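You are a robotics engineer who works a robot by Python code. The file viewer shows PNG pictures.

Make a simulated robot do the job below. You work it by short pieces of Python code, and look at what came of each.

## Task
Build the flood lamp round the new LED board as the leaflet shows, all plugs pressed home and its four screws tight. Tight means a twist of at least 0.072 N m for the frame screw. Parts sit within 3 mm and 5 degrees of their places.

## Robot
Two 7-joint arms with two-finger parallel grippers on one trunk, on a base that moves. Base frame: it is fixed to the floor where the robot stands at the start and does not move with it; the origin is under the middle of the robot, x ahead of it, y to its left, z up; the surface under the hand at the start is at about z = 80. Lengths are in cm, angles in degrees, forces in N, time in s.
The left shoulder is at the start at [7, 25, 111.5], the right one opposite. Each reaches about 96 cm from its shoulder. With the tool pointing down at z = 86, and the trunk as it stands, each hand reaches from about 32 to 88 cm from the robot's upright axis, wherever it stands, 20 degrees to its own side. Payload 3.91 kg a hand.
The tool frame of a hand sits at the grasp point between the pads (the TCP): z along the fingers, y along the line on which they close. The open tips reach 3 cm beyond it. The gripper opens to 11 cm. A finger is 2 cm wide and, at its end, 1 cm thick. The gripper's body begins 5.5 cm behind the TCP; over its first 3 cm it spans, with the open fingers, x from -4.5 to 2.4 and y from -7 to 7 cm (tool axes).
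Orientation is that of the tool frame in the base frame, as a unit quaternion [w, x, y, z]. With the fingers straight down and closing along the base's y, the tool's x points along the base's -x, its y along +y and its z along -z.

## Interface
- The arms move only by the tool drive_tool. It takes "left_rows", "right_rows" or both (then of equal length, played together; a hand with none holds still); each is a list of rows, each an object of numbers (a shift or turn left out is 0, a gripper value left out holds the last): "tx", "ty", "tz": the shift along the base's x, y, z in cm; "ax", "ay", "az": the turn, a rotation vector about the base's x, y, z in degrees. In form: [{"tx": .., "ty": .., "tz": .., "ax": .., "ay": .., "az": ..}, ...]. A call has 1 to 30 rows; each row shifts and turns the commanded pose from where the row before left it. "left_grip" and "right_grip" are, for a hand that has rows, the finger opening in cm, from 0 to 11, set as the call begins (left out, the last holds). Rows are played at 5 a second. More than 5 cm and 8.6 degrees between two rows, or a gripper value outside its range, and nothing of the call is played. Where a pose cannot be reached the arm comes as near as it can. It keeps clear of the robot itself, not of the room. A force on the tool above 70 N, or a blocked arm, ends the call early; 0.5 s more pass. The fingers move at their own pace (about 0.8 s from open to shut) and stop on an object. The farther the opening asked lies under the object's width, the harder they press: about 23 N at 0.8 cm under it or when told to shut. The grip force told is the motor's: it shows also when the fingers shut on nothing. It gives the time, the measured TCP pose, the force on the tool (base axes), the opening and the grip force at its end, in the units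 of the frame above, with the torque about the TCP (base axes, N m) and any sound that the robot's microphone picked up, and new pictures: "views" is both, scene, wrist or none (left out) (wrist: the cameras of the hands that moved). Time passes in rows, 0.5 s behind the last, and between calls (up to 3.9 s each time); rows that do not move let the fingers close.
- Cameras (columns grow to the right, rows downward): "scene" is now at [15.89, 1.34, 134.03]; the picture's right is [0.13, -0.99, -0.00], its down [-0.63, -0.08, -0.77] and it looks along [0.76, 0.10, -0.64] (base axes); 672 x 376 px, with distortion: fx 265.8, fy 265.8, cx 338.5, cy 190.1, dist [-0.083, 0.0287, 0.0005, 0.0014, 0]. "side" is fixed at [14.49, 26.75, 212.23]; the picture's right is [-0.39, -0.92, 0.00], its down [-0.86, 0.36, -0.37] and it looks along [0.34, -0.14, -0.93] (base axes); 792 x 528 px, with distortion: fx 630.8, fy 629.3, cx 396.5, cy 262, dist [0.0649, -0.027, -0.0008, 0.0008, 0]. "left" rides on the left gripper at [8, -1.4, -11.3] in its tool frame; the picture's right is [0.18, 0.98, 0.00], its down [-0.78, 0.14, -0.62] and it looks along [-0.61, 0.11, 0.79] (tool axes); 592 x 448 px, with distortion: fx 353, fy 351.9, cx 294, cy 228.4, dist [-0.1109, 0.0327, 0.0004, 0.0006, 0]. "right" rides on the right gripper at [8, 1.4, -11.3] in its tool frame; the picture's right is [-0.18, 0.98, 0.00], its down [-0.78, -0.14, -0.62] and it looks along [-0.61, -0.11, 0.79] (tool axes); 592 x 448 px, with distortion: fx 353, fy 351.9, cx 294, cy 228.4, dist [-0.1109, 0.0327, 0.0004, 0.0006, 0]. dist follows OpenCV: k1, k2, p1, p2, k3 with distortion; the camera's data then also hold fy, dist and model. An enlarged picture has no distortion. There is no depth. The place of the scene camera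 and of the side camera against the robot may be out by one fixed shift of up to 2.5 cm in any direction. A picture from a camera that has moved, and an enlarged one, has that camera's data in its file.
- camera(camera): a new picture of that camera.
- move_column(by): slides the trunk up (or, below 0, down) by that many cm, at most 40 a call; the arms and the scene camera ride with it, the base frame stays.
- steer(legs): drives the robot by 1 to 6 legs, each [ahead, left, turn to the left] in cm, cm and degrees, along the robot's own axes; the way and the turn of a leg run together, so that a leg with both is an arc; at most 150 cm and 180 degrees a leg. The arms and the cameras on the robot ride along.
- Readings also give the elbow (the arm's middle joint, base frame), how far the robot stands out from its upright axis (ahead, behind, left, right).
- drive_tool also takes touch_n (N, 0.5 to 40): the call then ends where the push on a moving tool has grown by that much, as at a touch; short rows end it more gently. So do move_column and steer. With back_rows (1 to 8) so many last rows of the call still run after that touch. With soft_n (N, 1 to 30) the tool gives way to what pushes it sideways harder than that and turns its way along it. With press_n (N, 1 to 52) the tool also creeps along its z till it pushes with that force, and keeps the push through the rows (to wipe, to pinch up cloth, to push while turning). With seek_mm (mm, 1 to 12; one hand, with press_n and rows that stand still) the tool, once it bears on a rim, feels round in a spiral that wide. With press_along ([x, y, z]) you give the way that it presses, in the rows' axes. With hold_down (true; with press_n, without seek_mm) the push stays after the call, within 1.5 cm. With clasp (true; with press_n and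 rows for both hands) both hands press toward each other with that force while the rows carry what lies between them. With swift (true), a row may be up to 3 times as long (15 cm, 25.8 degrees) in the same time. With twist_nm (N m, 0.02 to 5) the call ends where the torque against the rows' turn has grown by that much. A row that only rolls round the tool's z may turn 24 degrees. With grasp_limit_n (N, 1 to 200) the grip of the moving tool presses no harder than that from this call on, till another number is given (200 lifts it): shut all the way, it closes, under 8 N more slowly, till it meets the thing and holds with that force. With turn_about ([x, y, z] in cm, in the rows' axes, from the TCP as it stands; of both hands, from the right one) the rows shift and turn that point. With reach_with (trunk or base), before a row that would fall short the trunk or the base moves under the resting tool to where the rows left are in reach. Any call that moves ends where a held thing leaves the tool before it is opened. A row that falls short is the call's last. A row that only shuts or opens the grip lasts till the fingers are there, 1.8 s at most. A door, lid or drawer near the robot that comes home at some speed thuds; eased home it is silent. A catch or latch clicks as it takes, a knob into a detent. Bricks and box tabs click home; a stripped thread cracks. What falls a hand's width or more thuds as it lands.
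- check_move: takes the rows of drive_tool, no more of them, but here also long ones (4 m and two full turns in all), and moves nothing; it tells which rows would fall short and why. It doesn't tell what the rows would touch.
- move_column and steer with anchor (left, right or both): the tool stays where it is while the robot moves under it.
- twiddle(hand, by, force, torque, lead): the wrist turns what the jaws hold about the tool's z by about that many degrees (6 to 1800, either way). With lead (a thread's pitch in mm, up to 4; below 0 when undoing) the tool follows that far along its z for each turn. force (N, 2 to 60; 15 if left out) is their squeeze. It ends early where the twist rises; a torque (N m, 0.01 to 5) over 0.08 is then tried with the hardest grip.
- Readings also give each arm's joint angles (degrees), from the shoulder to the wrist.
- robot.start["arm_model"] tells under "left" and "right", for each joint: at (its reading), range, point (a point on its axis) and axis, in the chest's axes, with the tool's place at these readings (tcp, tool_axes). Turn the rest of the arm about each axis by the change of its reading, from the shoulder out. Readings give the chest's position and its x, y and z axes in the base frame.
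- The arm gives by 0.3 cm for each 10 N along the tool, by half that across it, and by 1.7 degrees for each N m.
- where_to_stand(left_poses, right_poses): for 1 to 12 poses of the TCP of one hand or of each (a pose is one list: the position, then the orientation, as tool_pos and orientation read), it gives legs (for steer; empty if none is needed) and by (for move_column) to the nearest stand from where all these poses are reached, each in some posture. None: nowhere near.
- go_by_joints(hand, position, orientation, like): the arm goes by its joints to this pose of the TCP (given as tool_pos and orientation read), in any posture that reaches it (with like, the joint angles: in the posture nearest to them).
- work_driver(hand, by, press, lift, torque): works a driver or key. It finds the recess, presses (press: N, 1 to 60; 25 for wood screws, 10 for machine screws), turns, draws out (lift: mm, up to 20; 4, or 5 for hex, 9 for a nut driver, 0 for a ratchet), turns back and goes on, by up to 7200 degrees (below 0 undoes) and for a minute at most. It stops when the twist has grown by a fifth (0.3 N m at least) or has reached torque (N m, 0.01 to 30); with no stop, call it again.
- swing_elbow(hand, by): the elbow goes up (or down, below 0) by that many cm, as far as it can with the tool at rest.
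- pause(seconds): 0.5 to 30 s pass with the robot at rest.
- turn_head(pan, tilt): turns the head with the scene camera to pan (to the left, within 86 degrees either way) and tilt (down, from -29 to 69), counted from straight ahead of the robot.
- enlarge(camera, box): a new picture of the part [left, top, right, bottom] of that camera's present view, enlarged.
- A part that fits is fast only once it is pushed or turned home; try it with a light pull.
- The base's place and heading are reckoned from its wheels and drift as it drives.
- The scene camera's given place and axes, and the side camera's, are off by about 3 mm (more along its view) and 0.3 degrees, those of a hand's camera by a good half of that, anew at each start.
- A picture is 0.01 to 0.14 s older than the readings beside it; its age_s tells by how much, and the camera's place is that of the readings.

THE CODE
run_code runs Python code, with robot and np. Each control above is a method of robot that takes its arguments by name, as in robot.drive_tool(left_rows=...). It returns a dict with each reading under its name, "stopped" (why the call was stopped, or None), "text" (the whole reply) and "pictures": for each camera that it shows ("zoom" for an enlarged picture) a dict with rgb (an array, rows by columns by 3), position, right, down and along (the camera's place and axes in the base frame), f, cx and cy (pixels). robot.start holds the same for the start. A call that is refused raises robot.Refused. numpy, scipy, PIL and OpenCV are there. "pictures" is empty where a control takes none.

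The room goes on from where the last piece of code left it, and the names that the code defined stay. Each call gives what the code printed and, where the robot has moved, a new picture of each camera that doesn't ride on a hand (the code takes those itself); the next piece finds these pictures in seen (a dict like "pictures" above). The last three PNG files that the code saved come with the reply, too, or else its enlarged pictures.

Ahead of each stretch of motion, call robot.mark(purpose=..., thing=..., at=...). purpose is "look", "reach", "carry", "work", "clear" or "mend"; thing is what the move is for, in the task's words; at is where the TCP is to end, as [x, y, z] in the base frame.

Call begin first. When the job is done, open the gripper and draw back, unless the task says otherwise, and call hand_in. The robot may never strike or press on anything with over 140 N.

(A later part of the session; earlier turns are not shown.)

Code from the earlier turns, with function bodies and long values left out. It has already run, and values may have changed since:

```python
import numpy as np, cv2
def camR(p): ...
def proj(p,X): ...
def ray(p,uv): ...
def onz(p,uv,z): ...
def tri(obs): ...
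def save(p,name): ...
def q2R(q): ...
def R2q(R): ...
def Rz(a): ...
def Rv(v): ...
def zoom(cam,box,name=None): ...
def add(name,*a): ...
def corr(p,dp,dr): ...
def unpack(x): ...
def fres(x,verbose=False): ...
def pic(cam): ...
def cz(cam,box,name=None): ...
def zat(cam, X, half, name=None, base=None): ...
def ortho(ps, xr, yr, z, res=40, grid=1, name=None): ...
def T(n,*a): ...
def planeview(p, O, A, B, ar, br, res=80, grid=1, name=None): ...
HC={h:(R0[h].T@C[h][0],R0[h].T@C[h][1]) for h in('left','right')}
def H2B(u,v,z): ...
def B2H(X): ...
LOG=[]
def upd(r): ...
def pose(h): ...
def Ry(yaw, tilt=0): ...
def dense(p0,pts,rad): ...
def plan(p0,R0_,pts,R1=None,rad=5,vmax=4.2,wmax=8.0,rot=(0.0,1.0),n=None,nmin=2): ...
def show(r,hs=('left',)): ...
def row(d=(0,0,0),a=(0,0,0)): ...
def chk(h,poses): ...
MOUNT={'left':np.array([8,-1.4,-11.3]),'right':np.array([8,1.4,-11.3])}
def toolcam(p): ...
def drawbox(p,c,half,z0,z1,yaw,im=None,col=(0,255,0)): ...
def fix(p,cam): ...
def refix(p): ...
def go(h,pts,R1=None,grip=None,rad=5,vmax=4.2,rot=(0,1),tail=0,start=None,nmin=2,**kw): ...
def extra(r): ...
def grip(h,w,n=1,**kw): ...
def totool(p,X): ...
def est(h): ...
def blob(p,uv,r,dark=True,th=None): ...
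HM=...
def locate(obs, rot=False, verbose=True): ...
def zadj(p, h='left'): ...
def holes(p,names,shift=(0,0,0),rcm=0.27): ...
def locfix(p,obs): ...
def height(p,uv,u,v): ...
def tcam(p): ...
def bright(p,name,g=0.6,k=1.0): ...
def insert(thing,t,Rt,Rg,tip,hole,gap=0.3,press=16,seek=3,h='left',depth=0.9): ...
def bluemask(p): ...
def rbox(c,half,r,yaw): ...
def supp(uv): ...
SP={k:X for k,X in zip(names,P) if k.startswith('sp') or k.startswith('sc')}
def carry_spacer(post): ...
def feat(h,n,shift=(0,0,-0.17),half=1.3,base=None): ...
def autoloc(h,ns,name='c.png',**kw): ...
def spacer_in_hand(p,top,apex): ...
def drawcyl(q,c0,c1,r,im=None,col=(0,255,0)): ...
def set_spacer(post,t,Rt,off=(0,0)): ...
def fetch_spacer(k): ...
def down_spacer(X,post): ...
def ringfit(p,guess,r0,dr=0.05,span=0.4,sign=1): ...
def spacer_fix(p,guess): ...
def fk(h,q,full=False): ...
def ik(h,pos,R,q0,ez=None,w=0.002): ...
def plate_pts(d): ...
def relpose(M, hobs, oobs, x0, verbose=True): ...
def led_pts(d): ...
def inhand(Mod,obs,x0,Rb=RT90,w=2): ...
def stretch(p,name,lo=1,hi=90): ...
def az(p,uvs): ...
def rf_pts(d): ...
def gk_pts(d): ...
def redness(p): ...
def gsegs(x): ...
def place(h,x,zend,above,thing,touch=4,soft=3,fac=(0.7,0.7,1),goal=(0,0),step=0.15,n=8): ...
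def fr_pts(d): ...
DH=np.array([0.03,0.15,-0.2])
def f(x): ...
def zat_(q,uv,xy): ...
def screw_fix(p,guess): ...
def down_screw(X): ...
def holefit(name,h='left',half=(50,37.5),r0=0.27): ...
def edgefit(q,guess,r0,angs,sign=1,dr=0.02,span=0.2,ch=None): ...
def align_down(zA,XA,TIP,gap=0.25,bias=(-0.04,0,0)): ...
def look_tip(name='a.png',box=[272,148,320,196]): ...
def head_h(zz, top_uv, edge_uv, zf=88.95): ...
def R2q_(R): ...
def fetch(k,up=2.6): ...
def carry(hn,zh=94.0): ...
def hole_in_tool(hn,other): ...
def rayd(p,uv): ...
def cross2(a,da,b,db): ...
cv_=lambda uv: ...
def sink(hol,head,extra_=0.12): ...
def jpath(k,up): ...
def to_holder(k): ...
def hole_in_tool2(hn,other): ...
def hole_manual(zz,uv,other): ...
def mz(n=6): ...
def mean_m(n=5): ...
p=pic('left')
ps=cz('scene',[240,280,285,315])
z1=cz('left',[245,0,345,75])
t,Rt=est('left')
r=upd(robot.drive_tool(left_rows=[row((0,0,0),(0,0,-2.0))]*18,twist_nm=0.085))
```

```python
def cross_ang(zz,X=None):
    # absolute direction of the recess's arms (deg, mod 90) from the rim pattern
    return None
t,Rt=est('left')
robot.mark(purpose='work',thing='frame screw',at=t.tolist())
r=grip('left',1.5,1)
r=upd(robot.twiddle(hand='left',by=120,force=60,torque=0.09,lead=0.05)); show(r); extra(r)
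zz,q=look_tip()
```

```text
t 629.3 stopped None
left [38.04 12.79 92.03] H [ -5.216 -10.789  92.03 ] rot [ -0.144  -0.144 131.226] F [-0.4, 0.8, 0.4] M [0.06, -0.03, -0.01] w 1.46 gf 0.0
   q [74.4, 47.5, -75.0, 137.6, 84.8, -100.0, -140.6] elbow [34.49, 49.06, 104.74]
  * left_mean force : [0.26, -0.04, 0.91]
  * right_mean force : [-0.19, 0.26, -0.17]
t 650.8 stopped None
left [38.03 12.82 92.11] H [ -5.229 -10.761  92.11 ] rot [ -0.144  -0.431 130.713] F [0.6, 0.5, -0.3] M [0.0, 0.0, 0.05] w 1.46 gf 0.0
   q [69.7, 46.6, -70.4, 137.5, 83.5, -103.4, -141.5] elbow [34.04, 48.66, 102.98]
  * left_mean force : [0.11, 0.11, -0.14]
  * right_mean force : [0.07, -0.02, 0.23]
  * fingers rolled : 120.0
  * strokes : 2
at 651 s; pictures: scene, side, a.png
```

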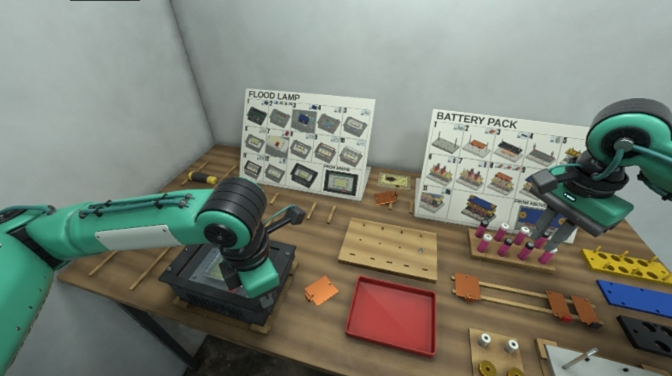

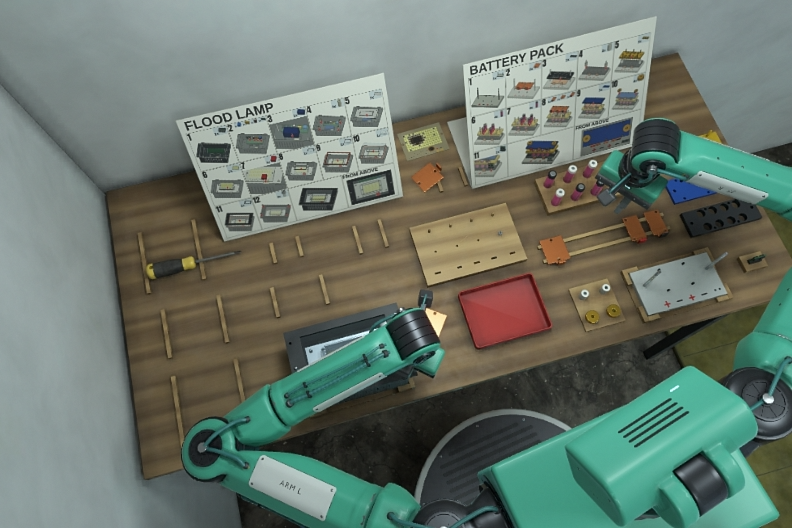

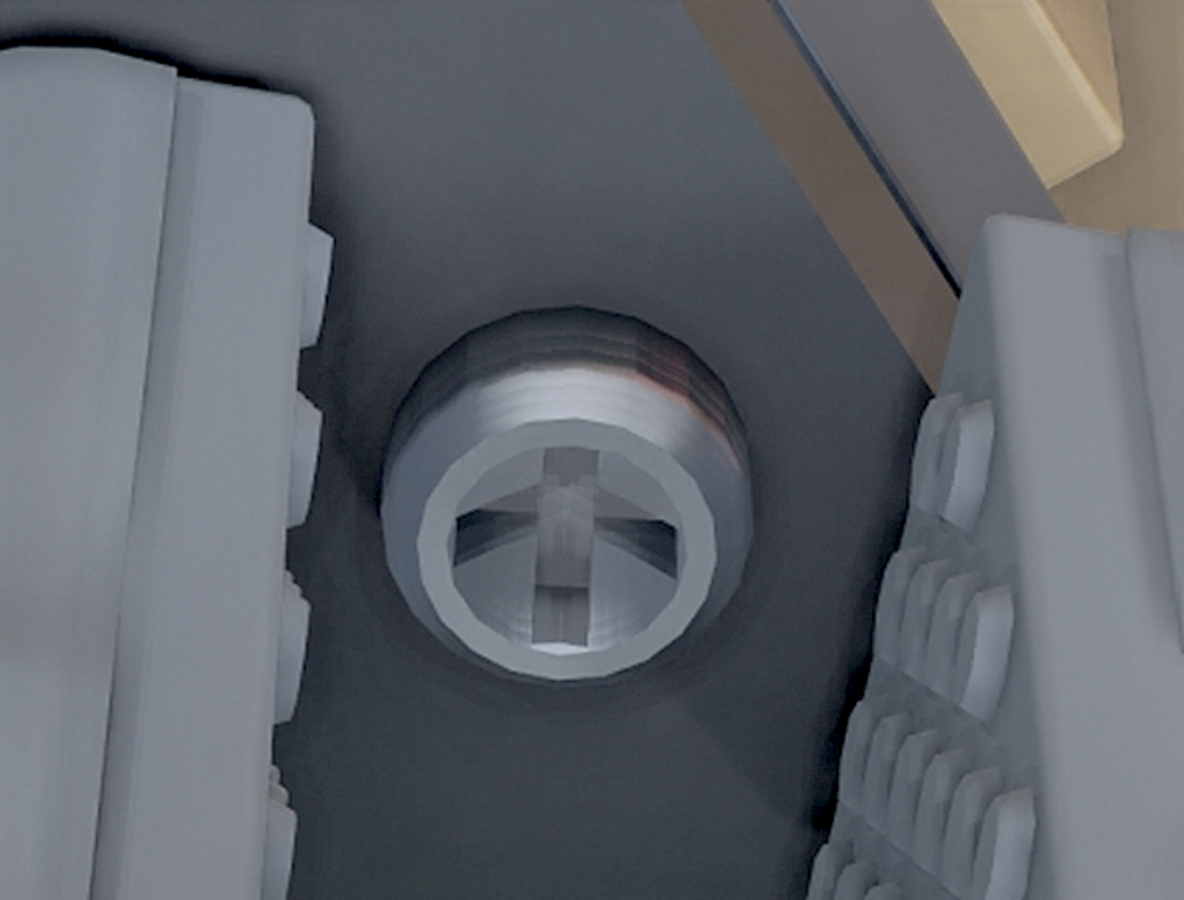

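```python
def cross_abs(zz,guess_uv=(572,580),zf=None,dbg=None):
    # direction of the recess's slots in the base frame, mod 90
    zt=zz['tcp'][2]-2.65
    X=onz(zz,np.array(guess_uv)/2.,zt); X,s=ringfit(zz,X,0.285,0.02,span=0.15)
    return X,s,totool(zz,X)
def topview(zz,X,name=None,R=0.5,n=300):
    g=np.linspace(-R,R,n); yy,xx=np.meshgrid(-g,-g); P=np.stack([xx,yy,0*xx],-1).reshape(-1,3)+X
    uv=proj(zz,P).reshape(n,n,2).astype(np.float32); im=cv2.remap(zz['rgb'],uv[...,0],uv[...,1],cv2.INTER_CUBIC)
    return (np.clip((im.astype(float)-8)/200,0,1)**0.6*255).astype(np.uint8)
TV=[topview(zz,cross_abs(zz,(566,549))[0])]
t,Rt=est('left')
robot.mark(purpose='mend',thing='frame screw',at=(t-[0,0,0.2]).tolist())
r=upd(robot.drive_tool(left_rows=[row((0,0,0),(0,0,a)) for a in (10,20,22,22,20,10)])); show(r)
r=upd(robot.drive_tool(left_rows=[row((0,0,-0.04))]*12,touch_n=2.5)); show(r); extra(r)
zz,q=look_tip('b.png'); print(cross_abs(zz))
r=upd(robot.drive_tool(left_rows=[row((0,0,0.05)),row(),row()],left_grip=0)); show(r); extra(r)
zz,q=look_tip(); print(cross_abs(zz))
```

```text
t 652.6 stopped None
left [38.14 13.02 92.04] H [ -5.145 -10.549  92.04 ] rot [   0.141    0.423 -124.819] F [0.3, -0.4, -0.8] M [0.01, 0.02, -0.03] w 1.46 gf 0.0
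   q [74.8, 47.3, -74.4, 137.4, 86.1, -100.8, -36.6] elbow [34.98, 49.19, 104.7]
t 654.5 stopped stopped in row 7 (left hand): the force on the tool changed by as much as was asked; the commanded pose now lies on the row's line, as far along as the tool got
left [38.12 12.87 91.84] H [ -5.146 -10.7    91.84 ] rot [   0.282    0.282 -124.973] F [0.6, -0.8, -0.1] M [0.03, -0.01, 0.0] w 1.46 gf 0.0
   q [74.7, 47.4, -74.4, 137.4, 86.0, -100.8, -36.8] elbow [34.76, 48.94, 104.57]
  * stopped in row 7 (left hand) : the force on the tool changed by as much as was asked; the commanded pose now lies on the row's line, as far along as the tool got
(array([37.942, 12.735, 89.325]), np.float32(12.357164), array([-0.019,  0.066,  2.65 ]))
t 655.4 stopped None
left [38.13 12.84 91.83] H [ -5.133 -10.729  91.83 ] rot [  -0.       0.704 -124.973] F [-0.3, 1.0, -0.3] M [0.08, -0.01, 0.01] w 0.79 gf 22.9
   q [74.8, 47.2, -74.5, 137.3, 86.1, -100.9, -36.7] elbow [34.53, 49.05, 104.37]
  * left_mean force : [0.3, 1.05, 0.08]
  * right_mean force : [-0.28, 0.03, 0.47]
(array([37.815, 12.95 , 89.324]), np.float32(11.890291), array([-0.014,  0.004,  2.65 ]))
at 655 s; pictures: scene, side, b.png, a.png
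```

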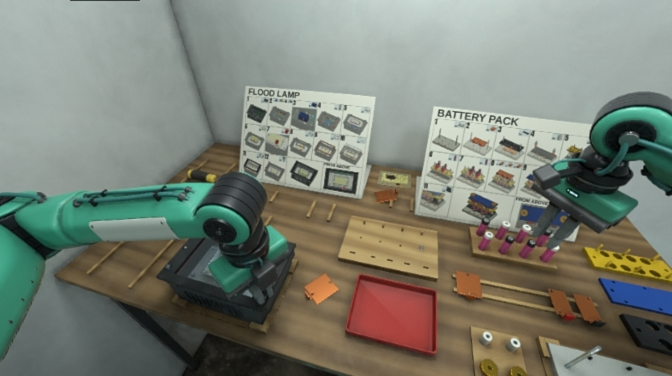

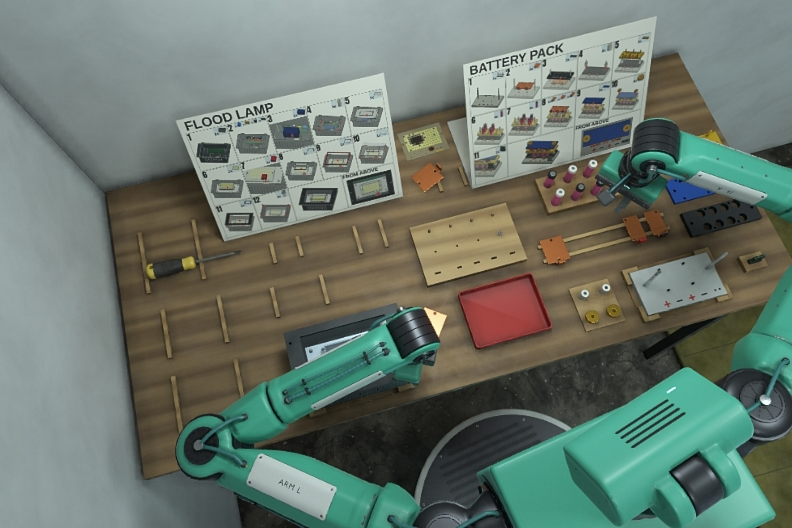

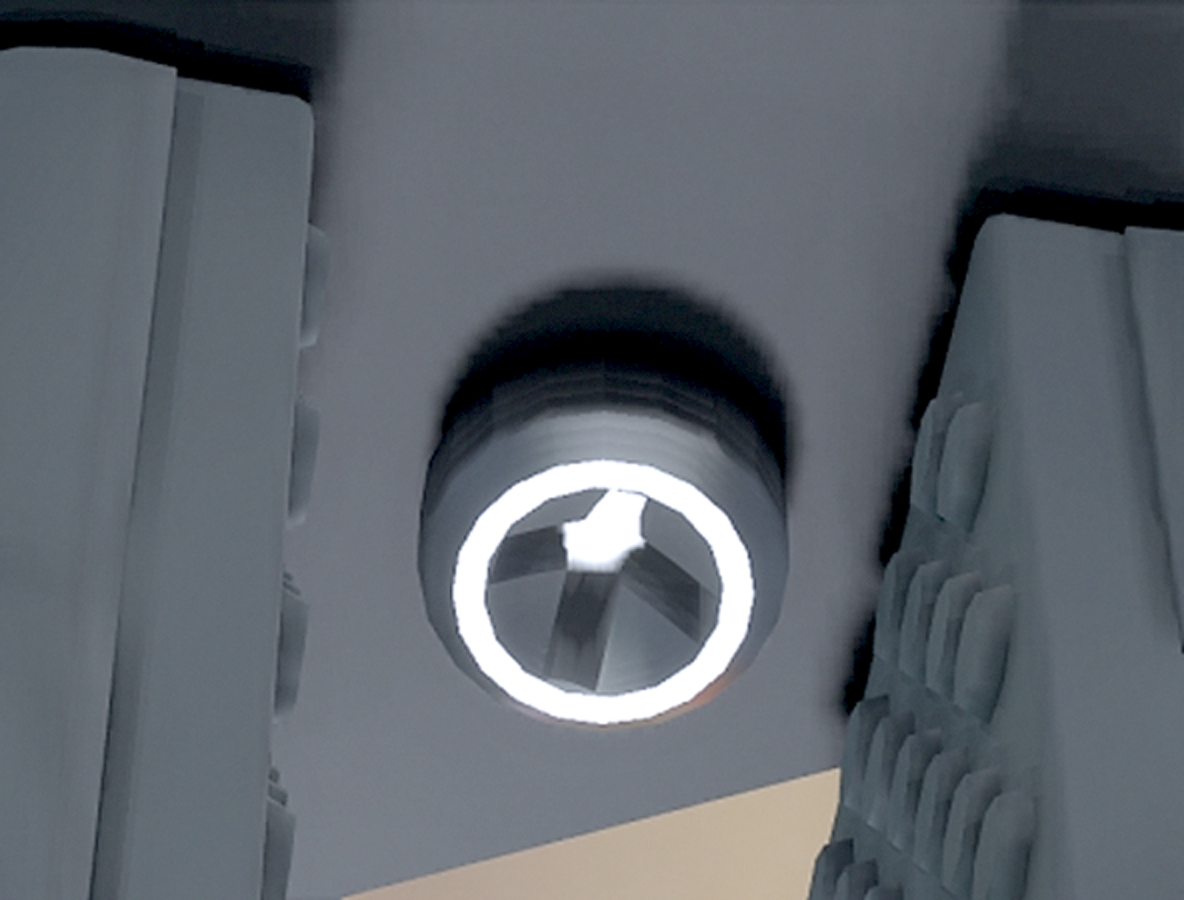

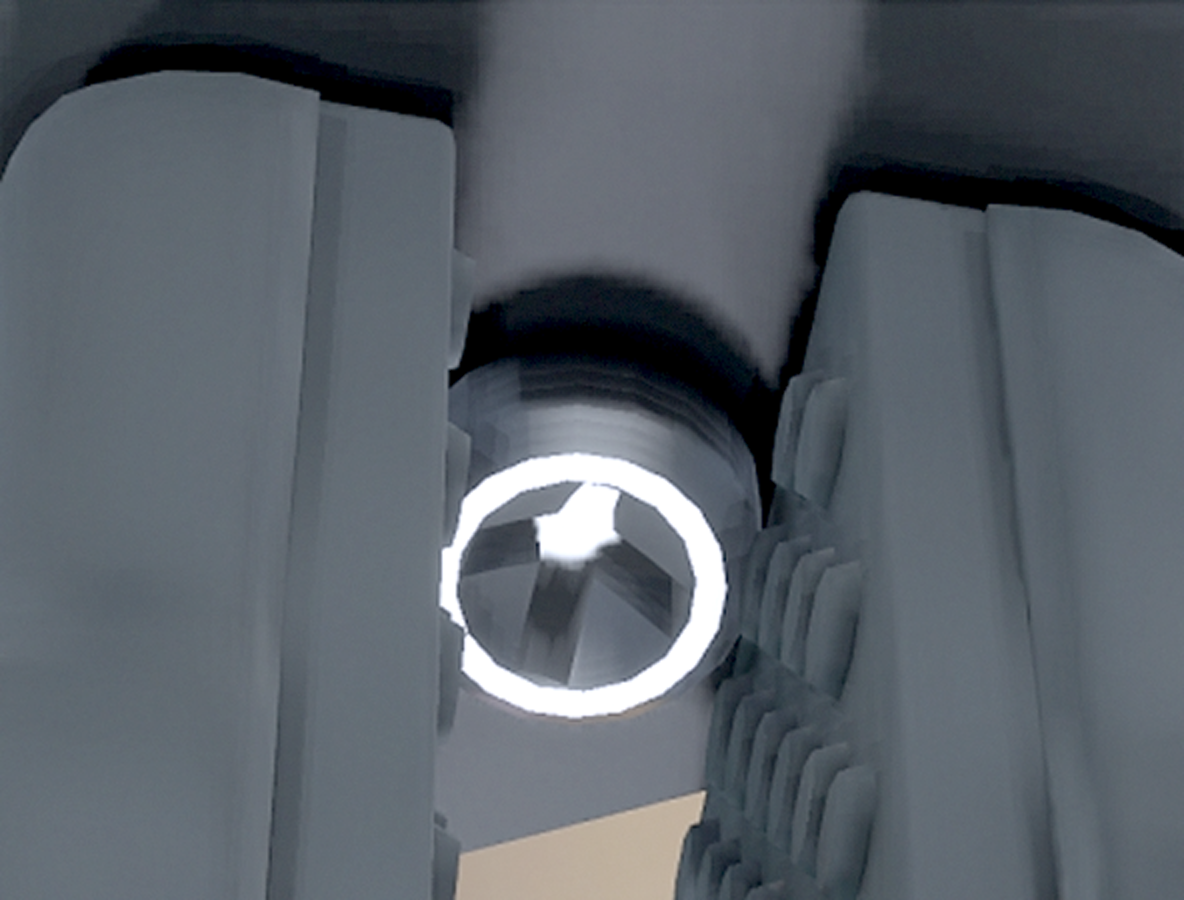

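```python
TV.append(topview(zz,cross_abs(zz)[0]))
robot.mark(purpose='work',thing='frame screw',at=est('left')[0].tolist())
r=upd(robot.drive_tool(left_rows=[row((0,0,-0.01),(0,0,-10))]*6,twist_nm=0.1)); show(r); extra(r)
zz,q=look_tip(); c=cross_abs(zz); print(c); TV.append(topview(zz,c[0])); save(np.hstack(TV),'b.png')
```

```text
t 657.8 stopped None
left [38.12 12.82 91.81] H [ -5.14 -10.75  91.81] rot [  0.     -0.701 174.955] F [-3.0, 1.1, 1.7] M [0.06, 0.11, 0.03] w 0.79 gf 23.2
   q [75.3, 47.3, -75.2, 137.4, 85.9, -100.4, -96.8] elbow [34.79, 49.26, 104.46]
(array([37.935, 12.789, 89.253]), np.float32(8.919643), array([-0.018,  0.002,  2.65 ]))
at 658 s; pictures: scene, side, a.png, b.png
```

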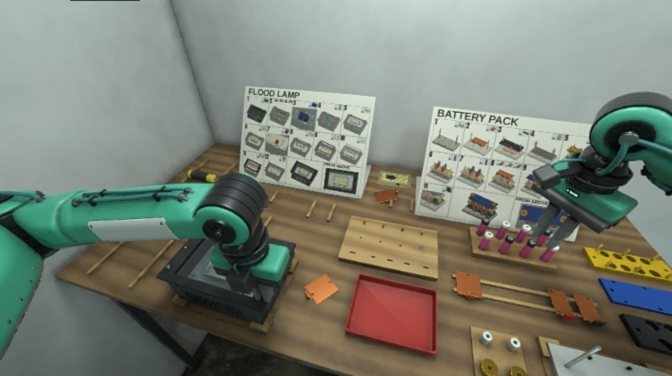

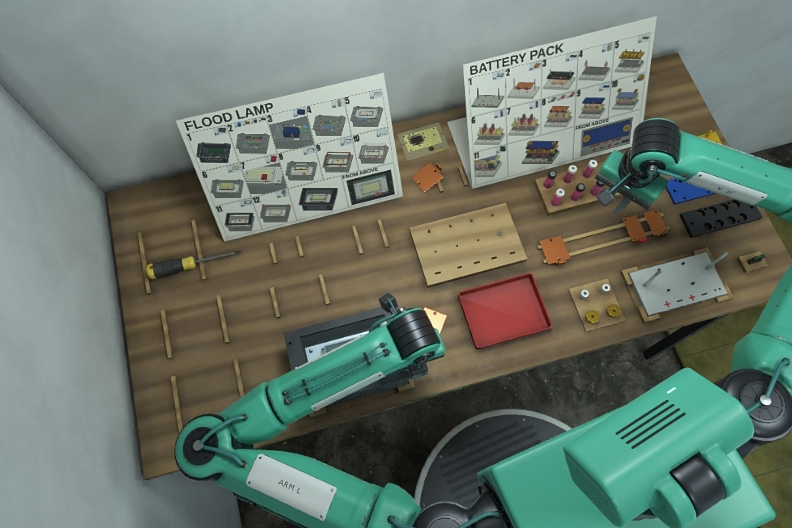

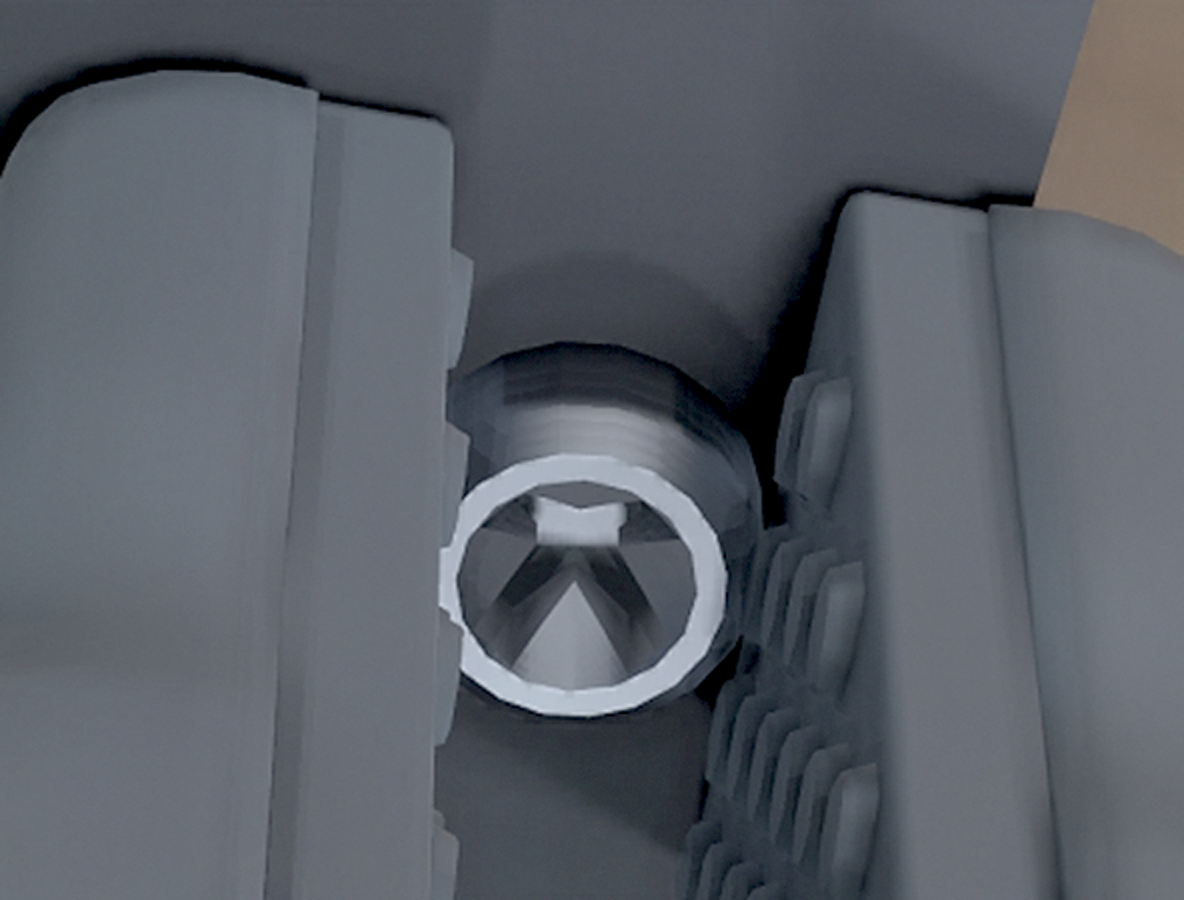

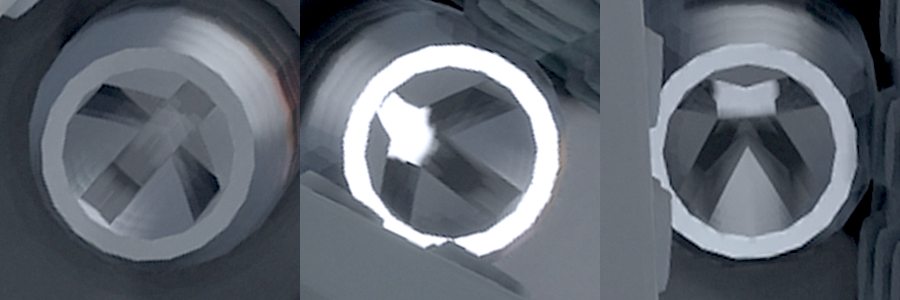

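```python
def probe(th,n=5,a=2.4):
    r=upd(robot.drive_tool(left_rows=[row((0,0,0),(0,0,-a))]*n,twist_nm=th))
    print(th,'->',r['stopped'],'M',r['left_moment'],'F',r['left_wrist_force'],'q7',r['left_joint angles'][6],'w',r['left_grip_width']); extra(r); return r['stopped'] is not None
th=0.07
hit=probe(th)
th=0.08 if hit else 0.055
hit2=probe(th)
```

```text
0.07 -> None M [-0.07, 0.03, 0.02] F [-2.0, -1.7, -0.1] q7 -108.7 w 0.79
0.055 -> stopped in row 3 (left hand): the torque grew by the amount asked; the commanded pose is now the measured one M [-0.03, -0.03, -0.04] F [0.0, -1.2, 1.1] q7 -111.6 w 0.8
  * stopped in row 3 (left hand) : the torque grew by the amount asked; the commanded pose is now the measured one
at 660 s; pictures: scene, side
```

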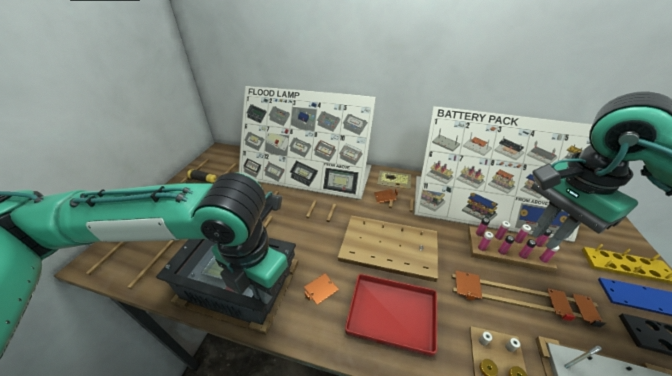

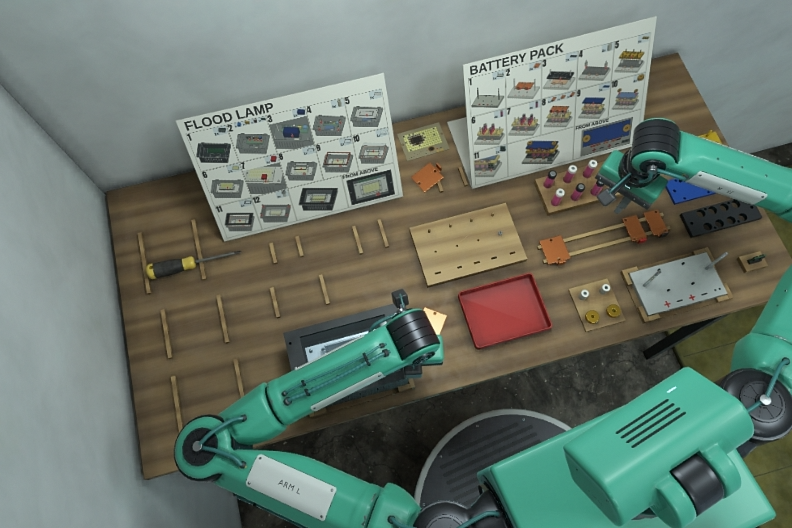

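```python
t,Rt=est('left'); tg=H2B(-3.0,-14.5,95.0)
robot.mark(purpose='clear',thing='frame screw',at=tg.tolist())
rows=[row(),row((0,0,0.3))]+plan(t+[0,0,0.3],Rt,[t+[0,0,2.8],tg],Ry(-160),rad=1.5,vmax=2.5,rot=(0.2,1))
r=upd(robot.drive_tool(left_rows=rows,left_grip=2.4)); show(r)
SP['sc4']=SP['sc4']+[0.1,-0.1,0]
X=to_holder('sc4')
```

```text
t 662.8 stopped None
left [39.98  8.99 95.02] H [ -2.815 -14.316  95.02 ] rot [   0.162    0.162 -159.718] F [0.2, 0.1, 0.8] M [0.01, 0.01, 0.01] w 2.36 gf 0.1
   q [81.9, 40.2, -76.5, 132.6, 90.8, -100.4, -68.2] elbow [38.4, 45.47, 107.65]
t 665.2 stopped None
left [ 58.38 -17.92  87.89] H [ 18.813 -38.708  87.89 ] rot [ -0.13   0.13 -97.38] F [-0.3, -0.1, 0.1] M [-0.02, 0.03, 0.0] w 2.36 gf 0.1
   q [92.8, -2.9, -99.9, 73.0, 95.6, -81.1, -22.2] elbow [46.61, 17.24, 112.64]
recess rim [312.85  308.318] 4.99 [ 18.938 -38.838  82.8  ] [-0.07   0.158  5.112]
at 665 s; pictures: scene, side, a.png
```

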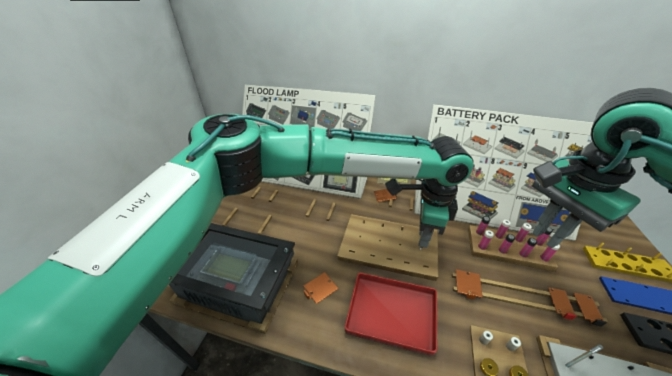

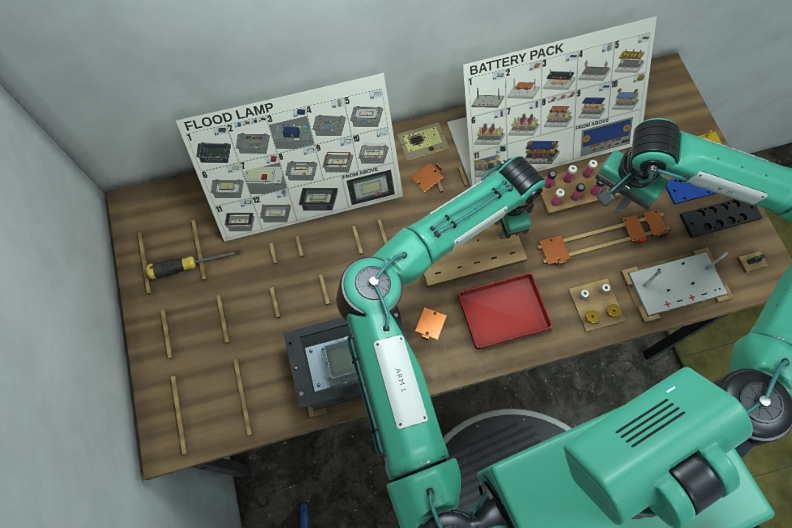

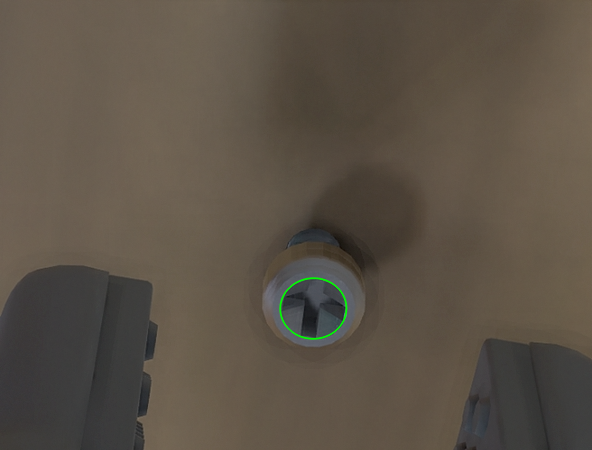

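```python
X2,o=down_screw(X)
```

```text
t 666.4 stopped None
left [ 58.45 -18.1   85.33] H [ 18.905 -38.878  85.33 ] rot [ -0.13   -0.    -97.456] F [0.5, -0.5, -0.6] M [0.0, 0.0, 0.02] w 2.36 gf 0.0
   q [90.5, -3.2, -100.9, 72.3, 93.8, -79.6, -22.4] elbow [46.88, 17.03, 111.12]
recess rim [298.57  306.537] 4.0 [ 18.866 -38.938  82.8  ] [-0.066  0.024  2.582]
at 666 s; pictures: scene, side, a.png
```

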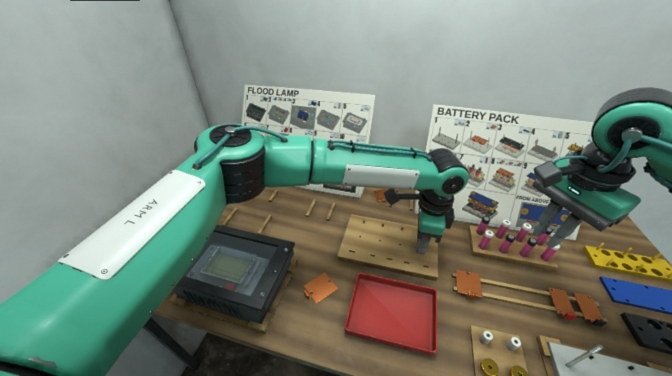

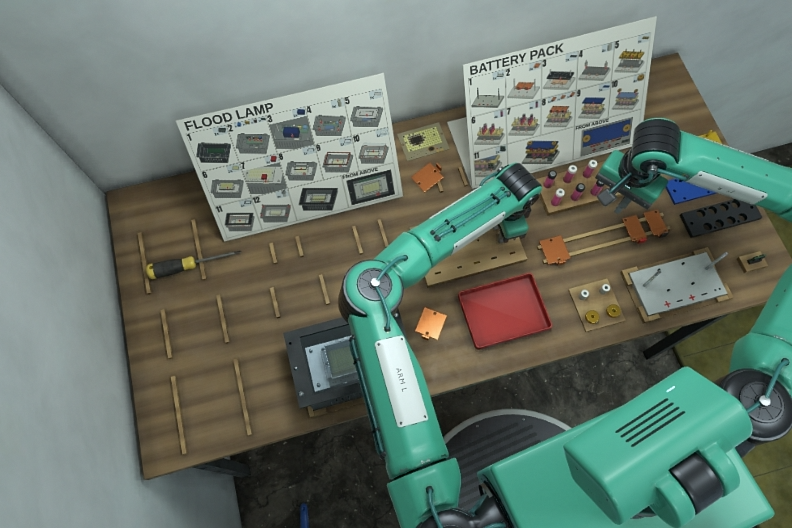

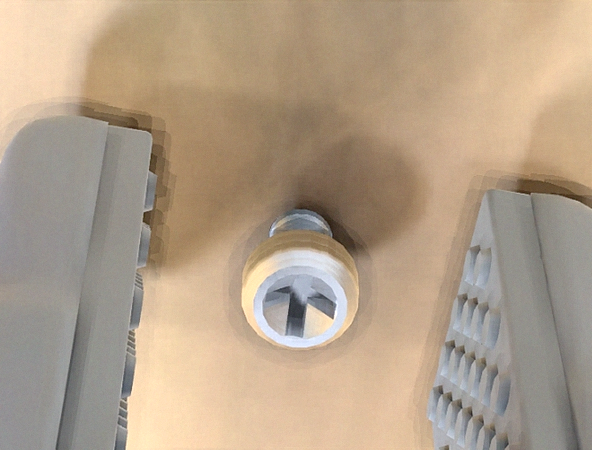

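```python
zz,q=carry('FL',zh=93.7)
ps=cz('scene',[180,215,225,250]); bright(ps,'c.png',0.6)
```

```text
t 667.0 stopped None
left [ 58.44 -18.11  85.33] H [ 18.896 -38.889  85.33 ] rot [ -0.13    0.13  -97.294] F [0.1, 0.2, -0.2] M [0.0, 0.0, -0.02] w 0.78 gf 22.4
   q [90.5, -3.3, -100.9, 72.2, 93.8, -79.7, -22.2] elbow [46.88, 17.03, 111.12]
  * left_mean force : [0.29, -0.29, 0.11]
  * right_mean force : [0.29, 0.0, -0.02]
t 671.9 stopped None
left [51.3  33.2  93.76] H [ 5.382 11.122 93.76 ] rot [  0.13   -0.259 -97.132] F [-0.6, -0.7, -0.1] M [0.01, -0.02, 0.02] w 0.78 gf 22.5
   q [101.7, 68.8, -100.5, 113.7, 93.8, -88.4, -52.8] elbow [22.59, 57.6, 113.67]
at 672 s; pictures: scene, side, b.png, a.png, c.png
```

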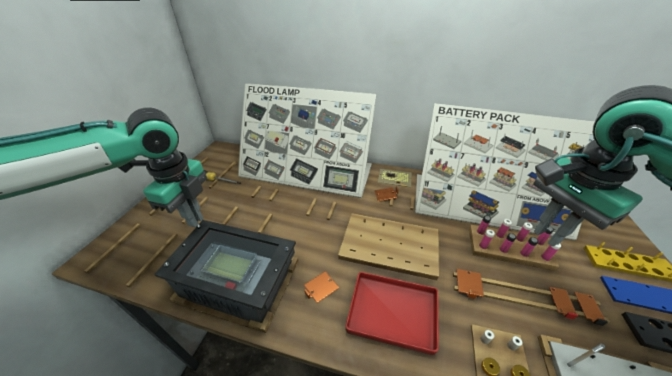

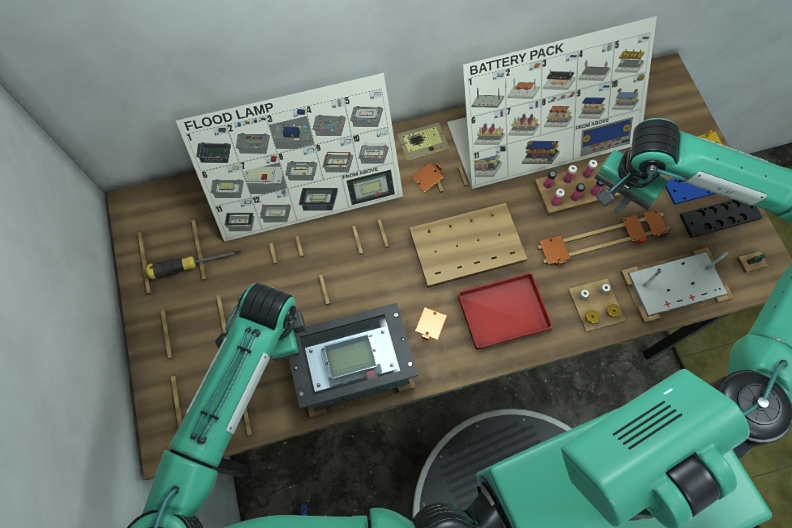

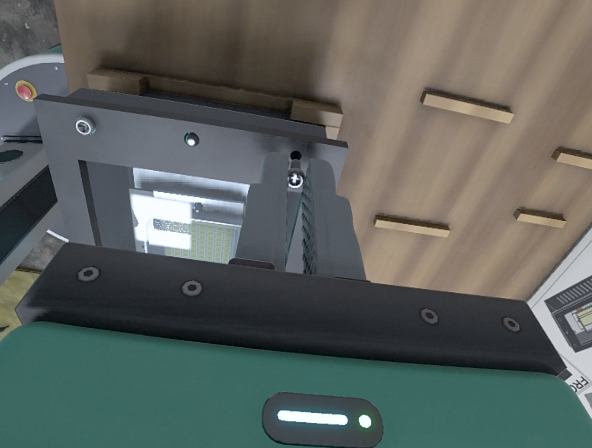

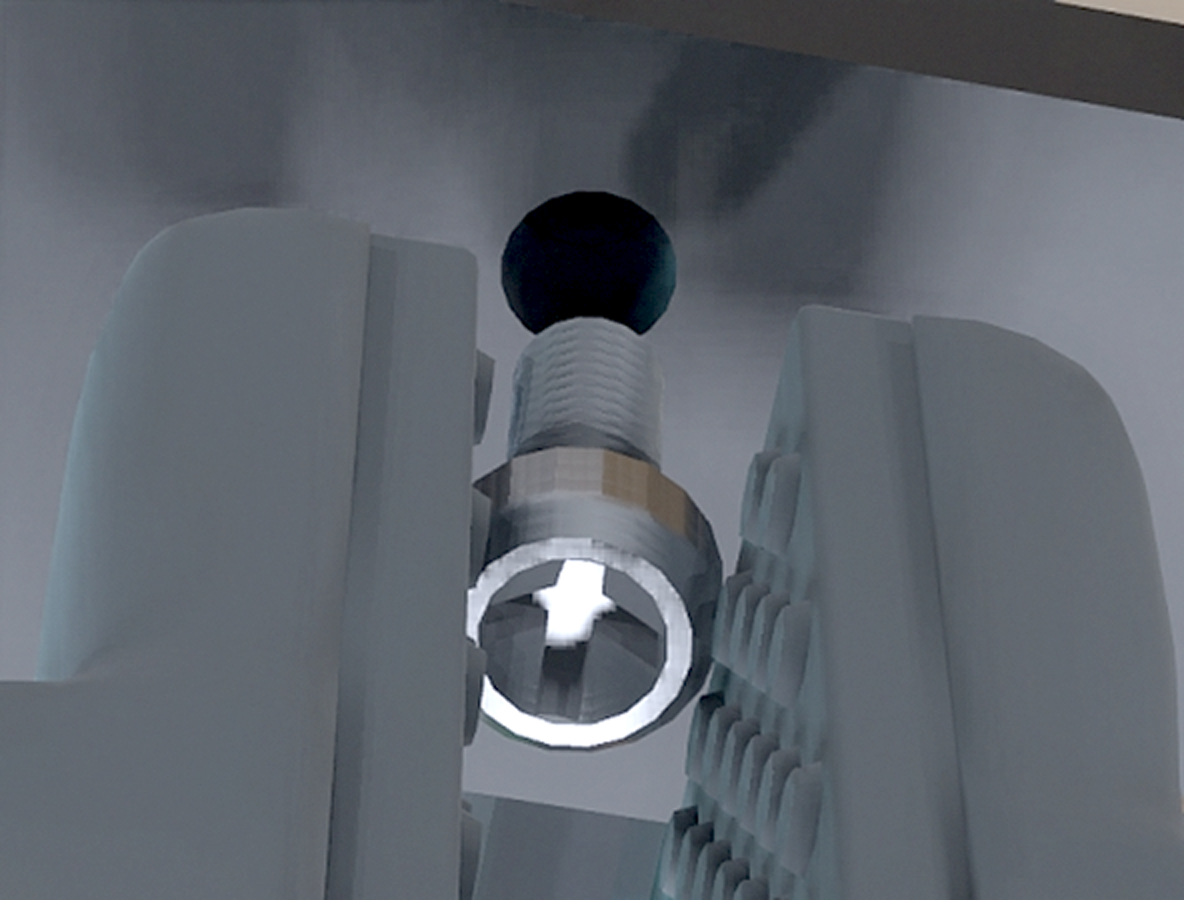

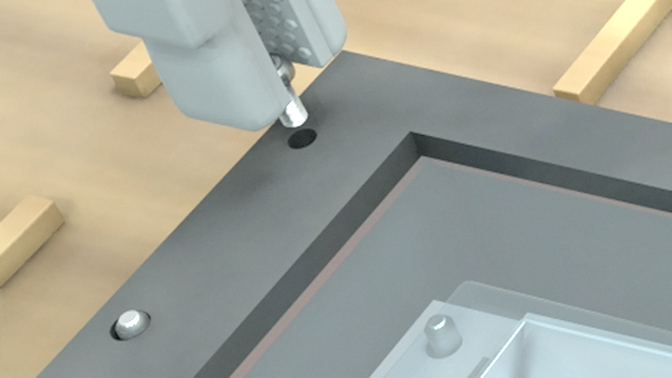

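```python
hol=hole_manual(zz,(589,270),'NL')
head=onz(q,np.array([573.,643.])/2,2.48); tip=onz(q,np.array([588.,385.])/2,4.155); print('head',head,'tip',tip)
print(onz(q,np.array([589.,270.])/2,4.9))
```

```text
score 10.120014 scale 1.013348761973982 hole [-0.045  0.048  5.042]
head [-0.006 -0.02   2.48 ] tip [-0.015  0.035  4.155]
[0.024 0.034 4.9  ]
at 672 s; pictures: 898_zoom.png
```

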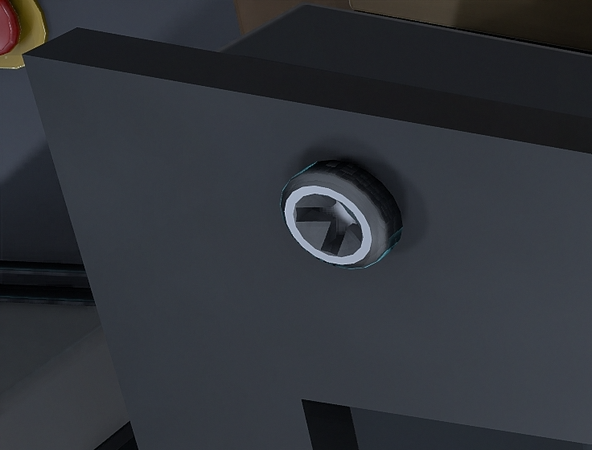

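```python
t,Rt=est('left'); dz=1.82
w=np.array([0.12,0.14,0.1,0.1,0.11,0.11,0.1,0.09,0.07,0.06]); 
robot.mark(purpose='carry',thing='frame screw',at=(t+[0,0,-dz]).tolist())
r=upd(robot.drive_tool(left_rows=[row((0,0,-dz*a)) for a in w],touch_n=5)); show(r); extra(r)
zz,q=look_tip()
ps=cz('scene',[180,215,225,250]); bright(ps,'c.png',0.6)
```

```text
t 674.3 stopped stopped in row 10 (left hand): the force on the tool changed by as much as was asked; the commanded pose now lies on the row's line, as far along as the tool got
left [51.22 33.05 92.14] H [ 5.321 10.963 92.14 ] rot [  0.13   -0.259 -97.132] F [-0.5, -0.5, -0.3] M [0.01, -0.03, 0.02] w 0.78 gf 23.2
   q [100.0, 68.8, -100.9, 113.8, 92.3, -86.8, -52.7] elbow [22.92, 57.55, 113.18]
  * stopped in row 10 (left hand) : the force on the tool changed by as much as was asked; the commanded pose now lies on the row's line, as far along as the tool got
at 674 s; pictures: scene, side, a.png, c.png
```

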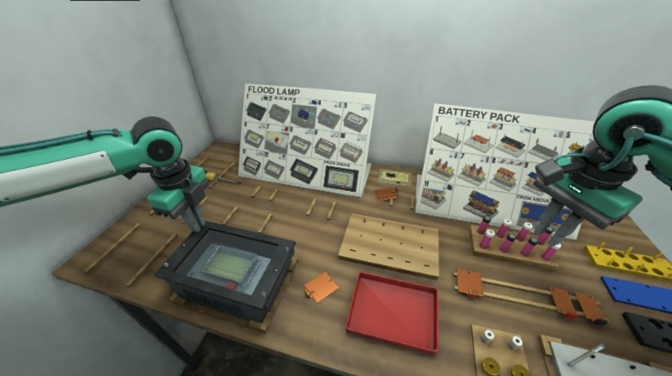

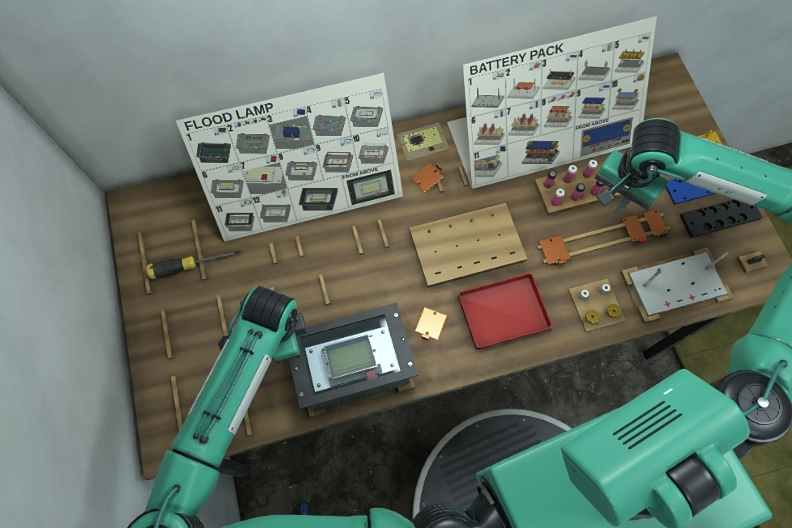

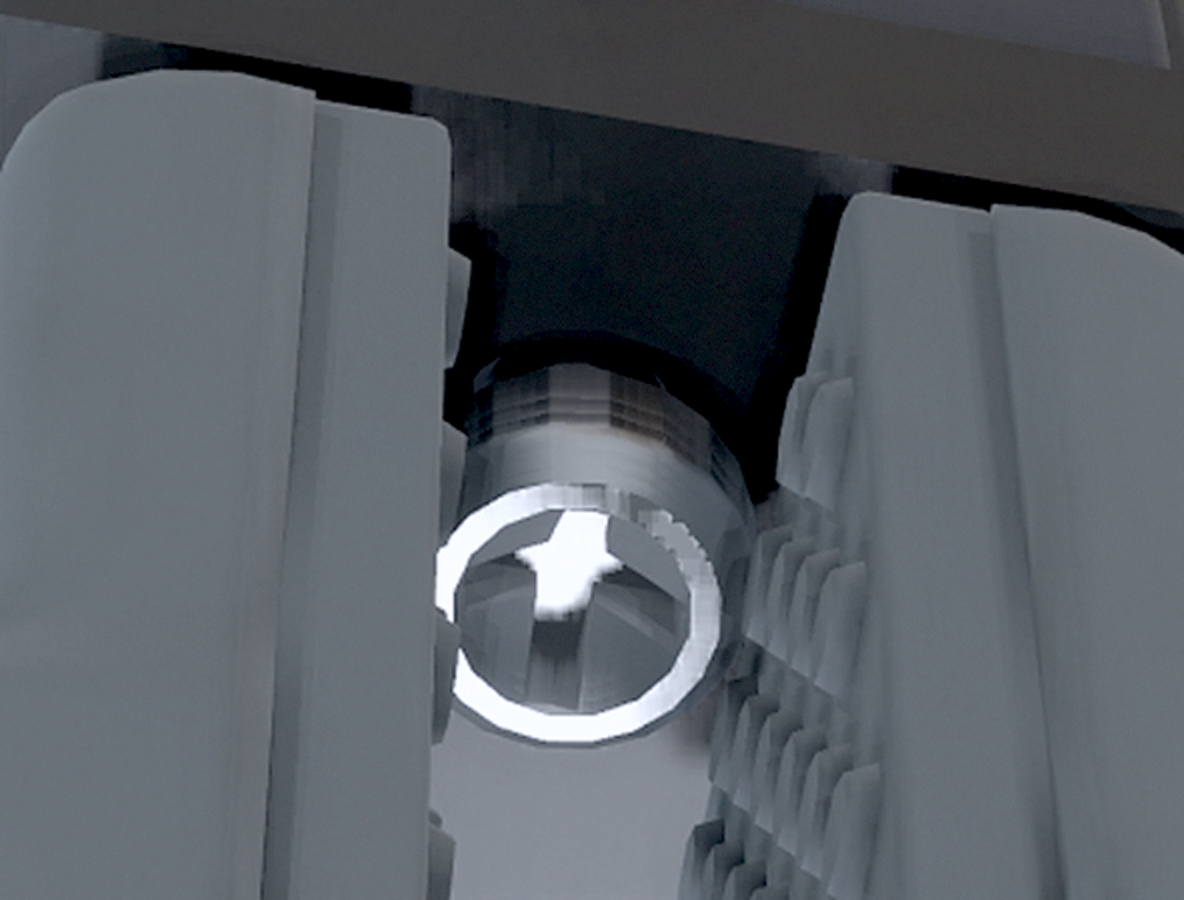

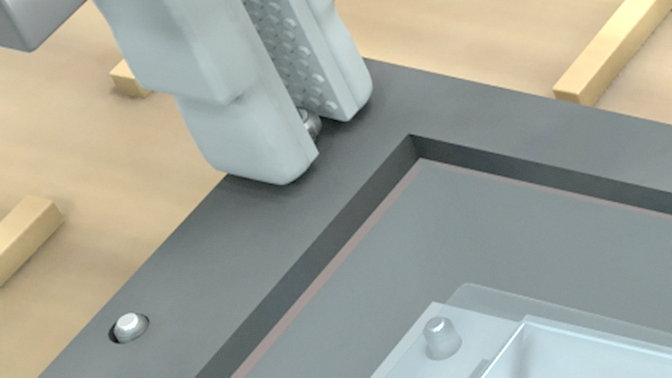

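```python
t,Rt=est('left')
robot.mark(purpose='work',thing='frame screw',at=(t-[0,0,0.2]).tolist())
r=upd(robot.twiddle(hand='left',by=1200,force=15,torque=0.06,lead=0.55)); show(r); extra(r)
zz,q=look_tip()
bs=sorted({tuple(np.round(L['robot x, y, heading'],0)) for L in LOG if 'robot x, y, heading' in L}); print(bs)
print(HC, MOUNT)
```

```text
t 735.1 stopped None
left [51.32 33.05 92.12] H [ 5.42  10.975 92.12 ] rot [  0.657  -0.328 162.166] F [1.4, 0.1, 1.1] M [0.02, 0.01, -0.01] w 1.53 gf 0.1
   q [56.2, 63.0, -47.0, 113.5, 80.9, -107.1, -154.4] elbow [24.04, 55.72, 101.34]
  * left_mean force : [-0.17, 0.2, 0.06]
  * right_mean force : [-0.14, -0.14, -0.39]
  * fingers rolled : 1180.0
  * strokes : 8
[(np.float64(-0.0), np.float64(-6.0), np.float64(-0.0)), (np.float64(0.0), np.float64(-4.0), np.float64(0.0)), (np.float64(-0.0), np.float64(-0.0), np.float64(-0.0)), (np.float64(17.0), np.float64(-6.0), np.float64(0.0))]
{'left': (array([-0.22, -0.07,  0.2 ]), array([0., 0., 0.])), 'right': (array([ 0.02 ,  0.014, -0.08 ]), array([0., 0., 0.]))} {'left': array([  8. ,  -1.4, -11.3]), 'right': array([  8. ,   1.4, -11.3])}
at 735 s; pictures: scene, side, a.png
```

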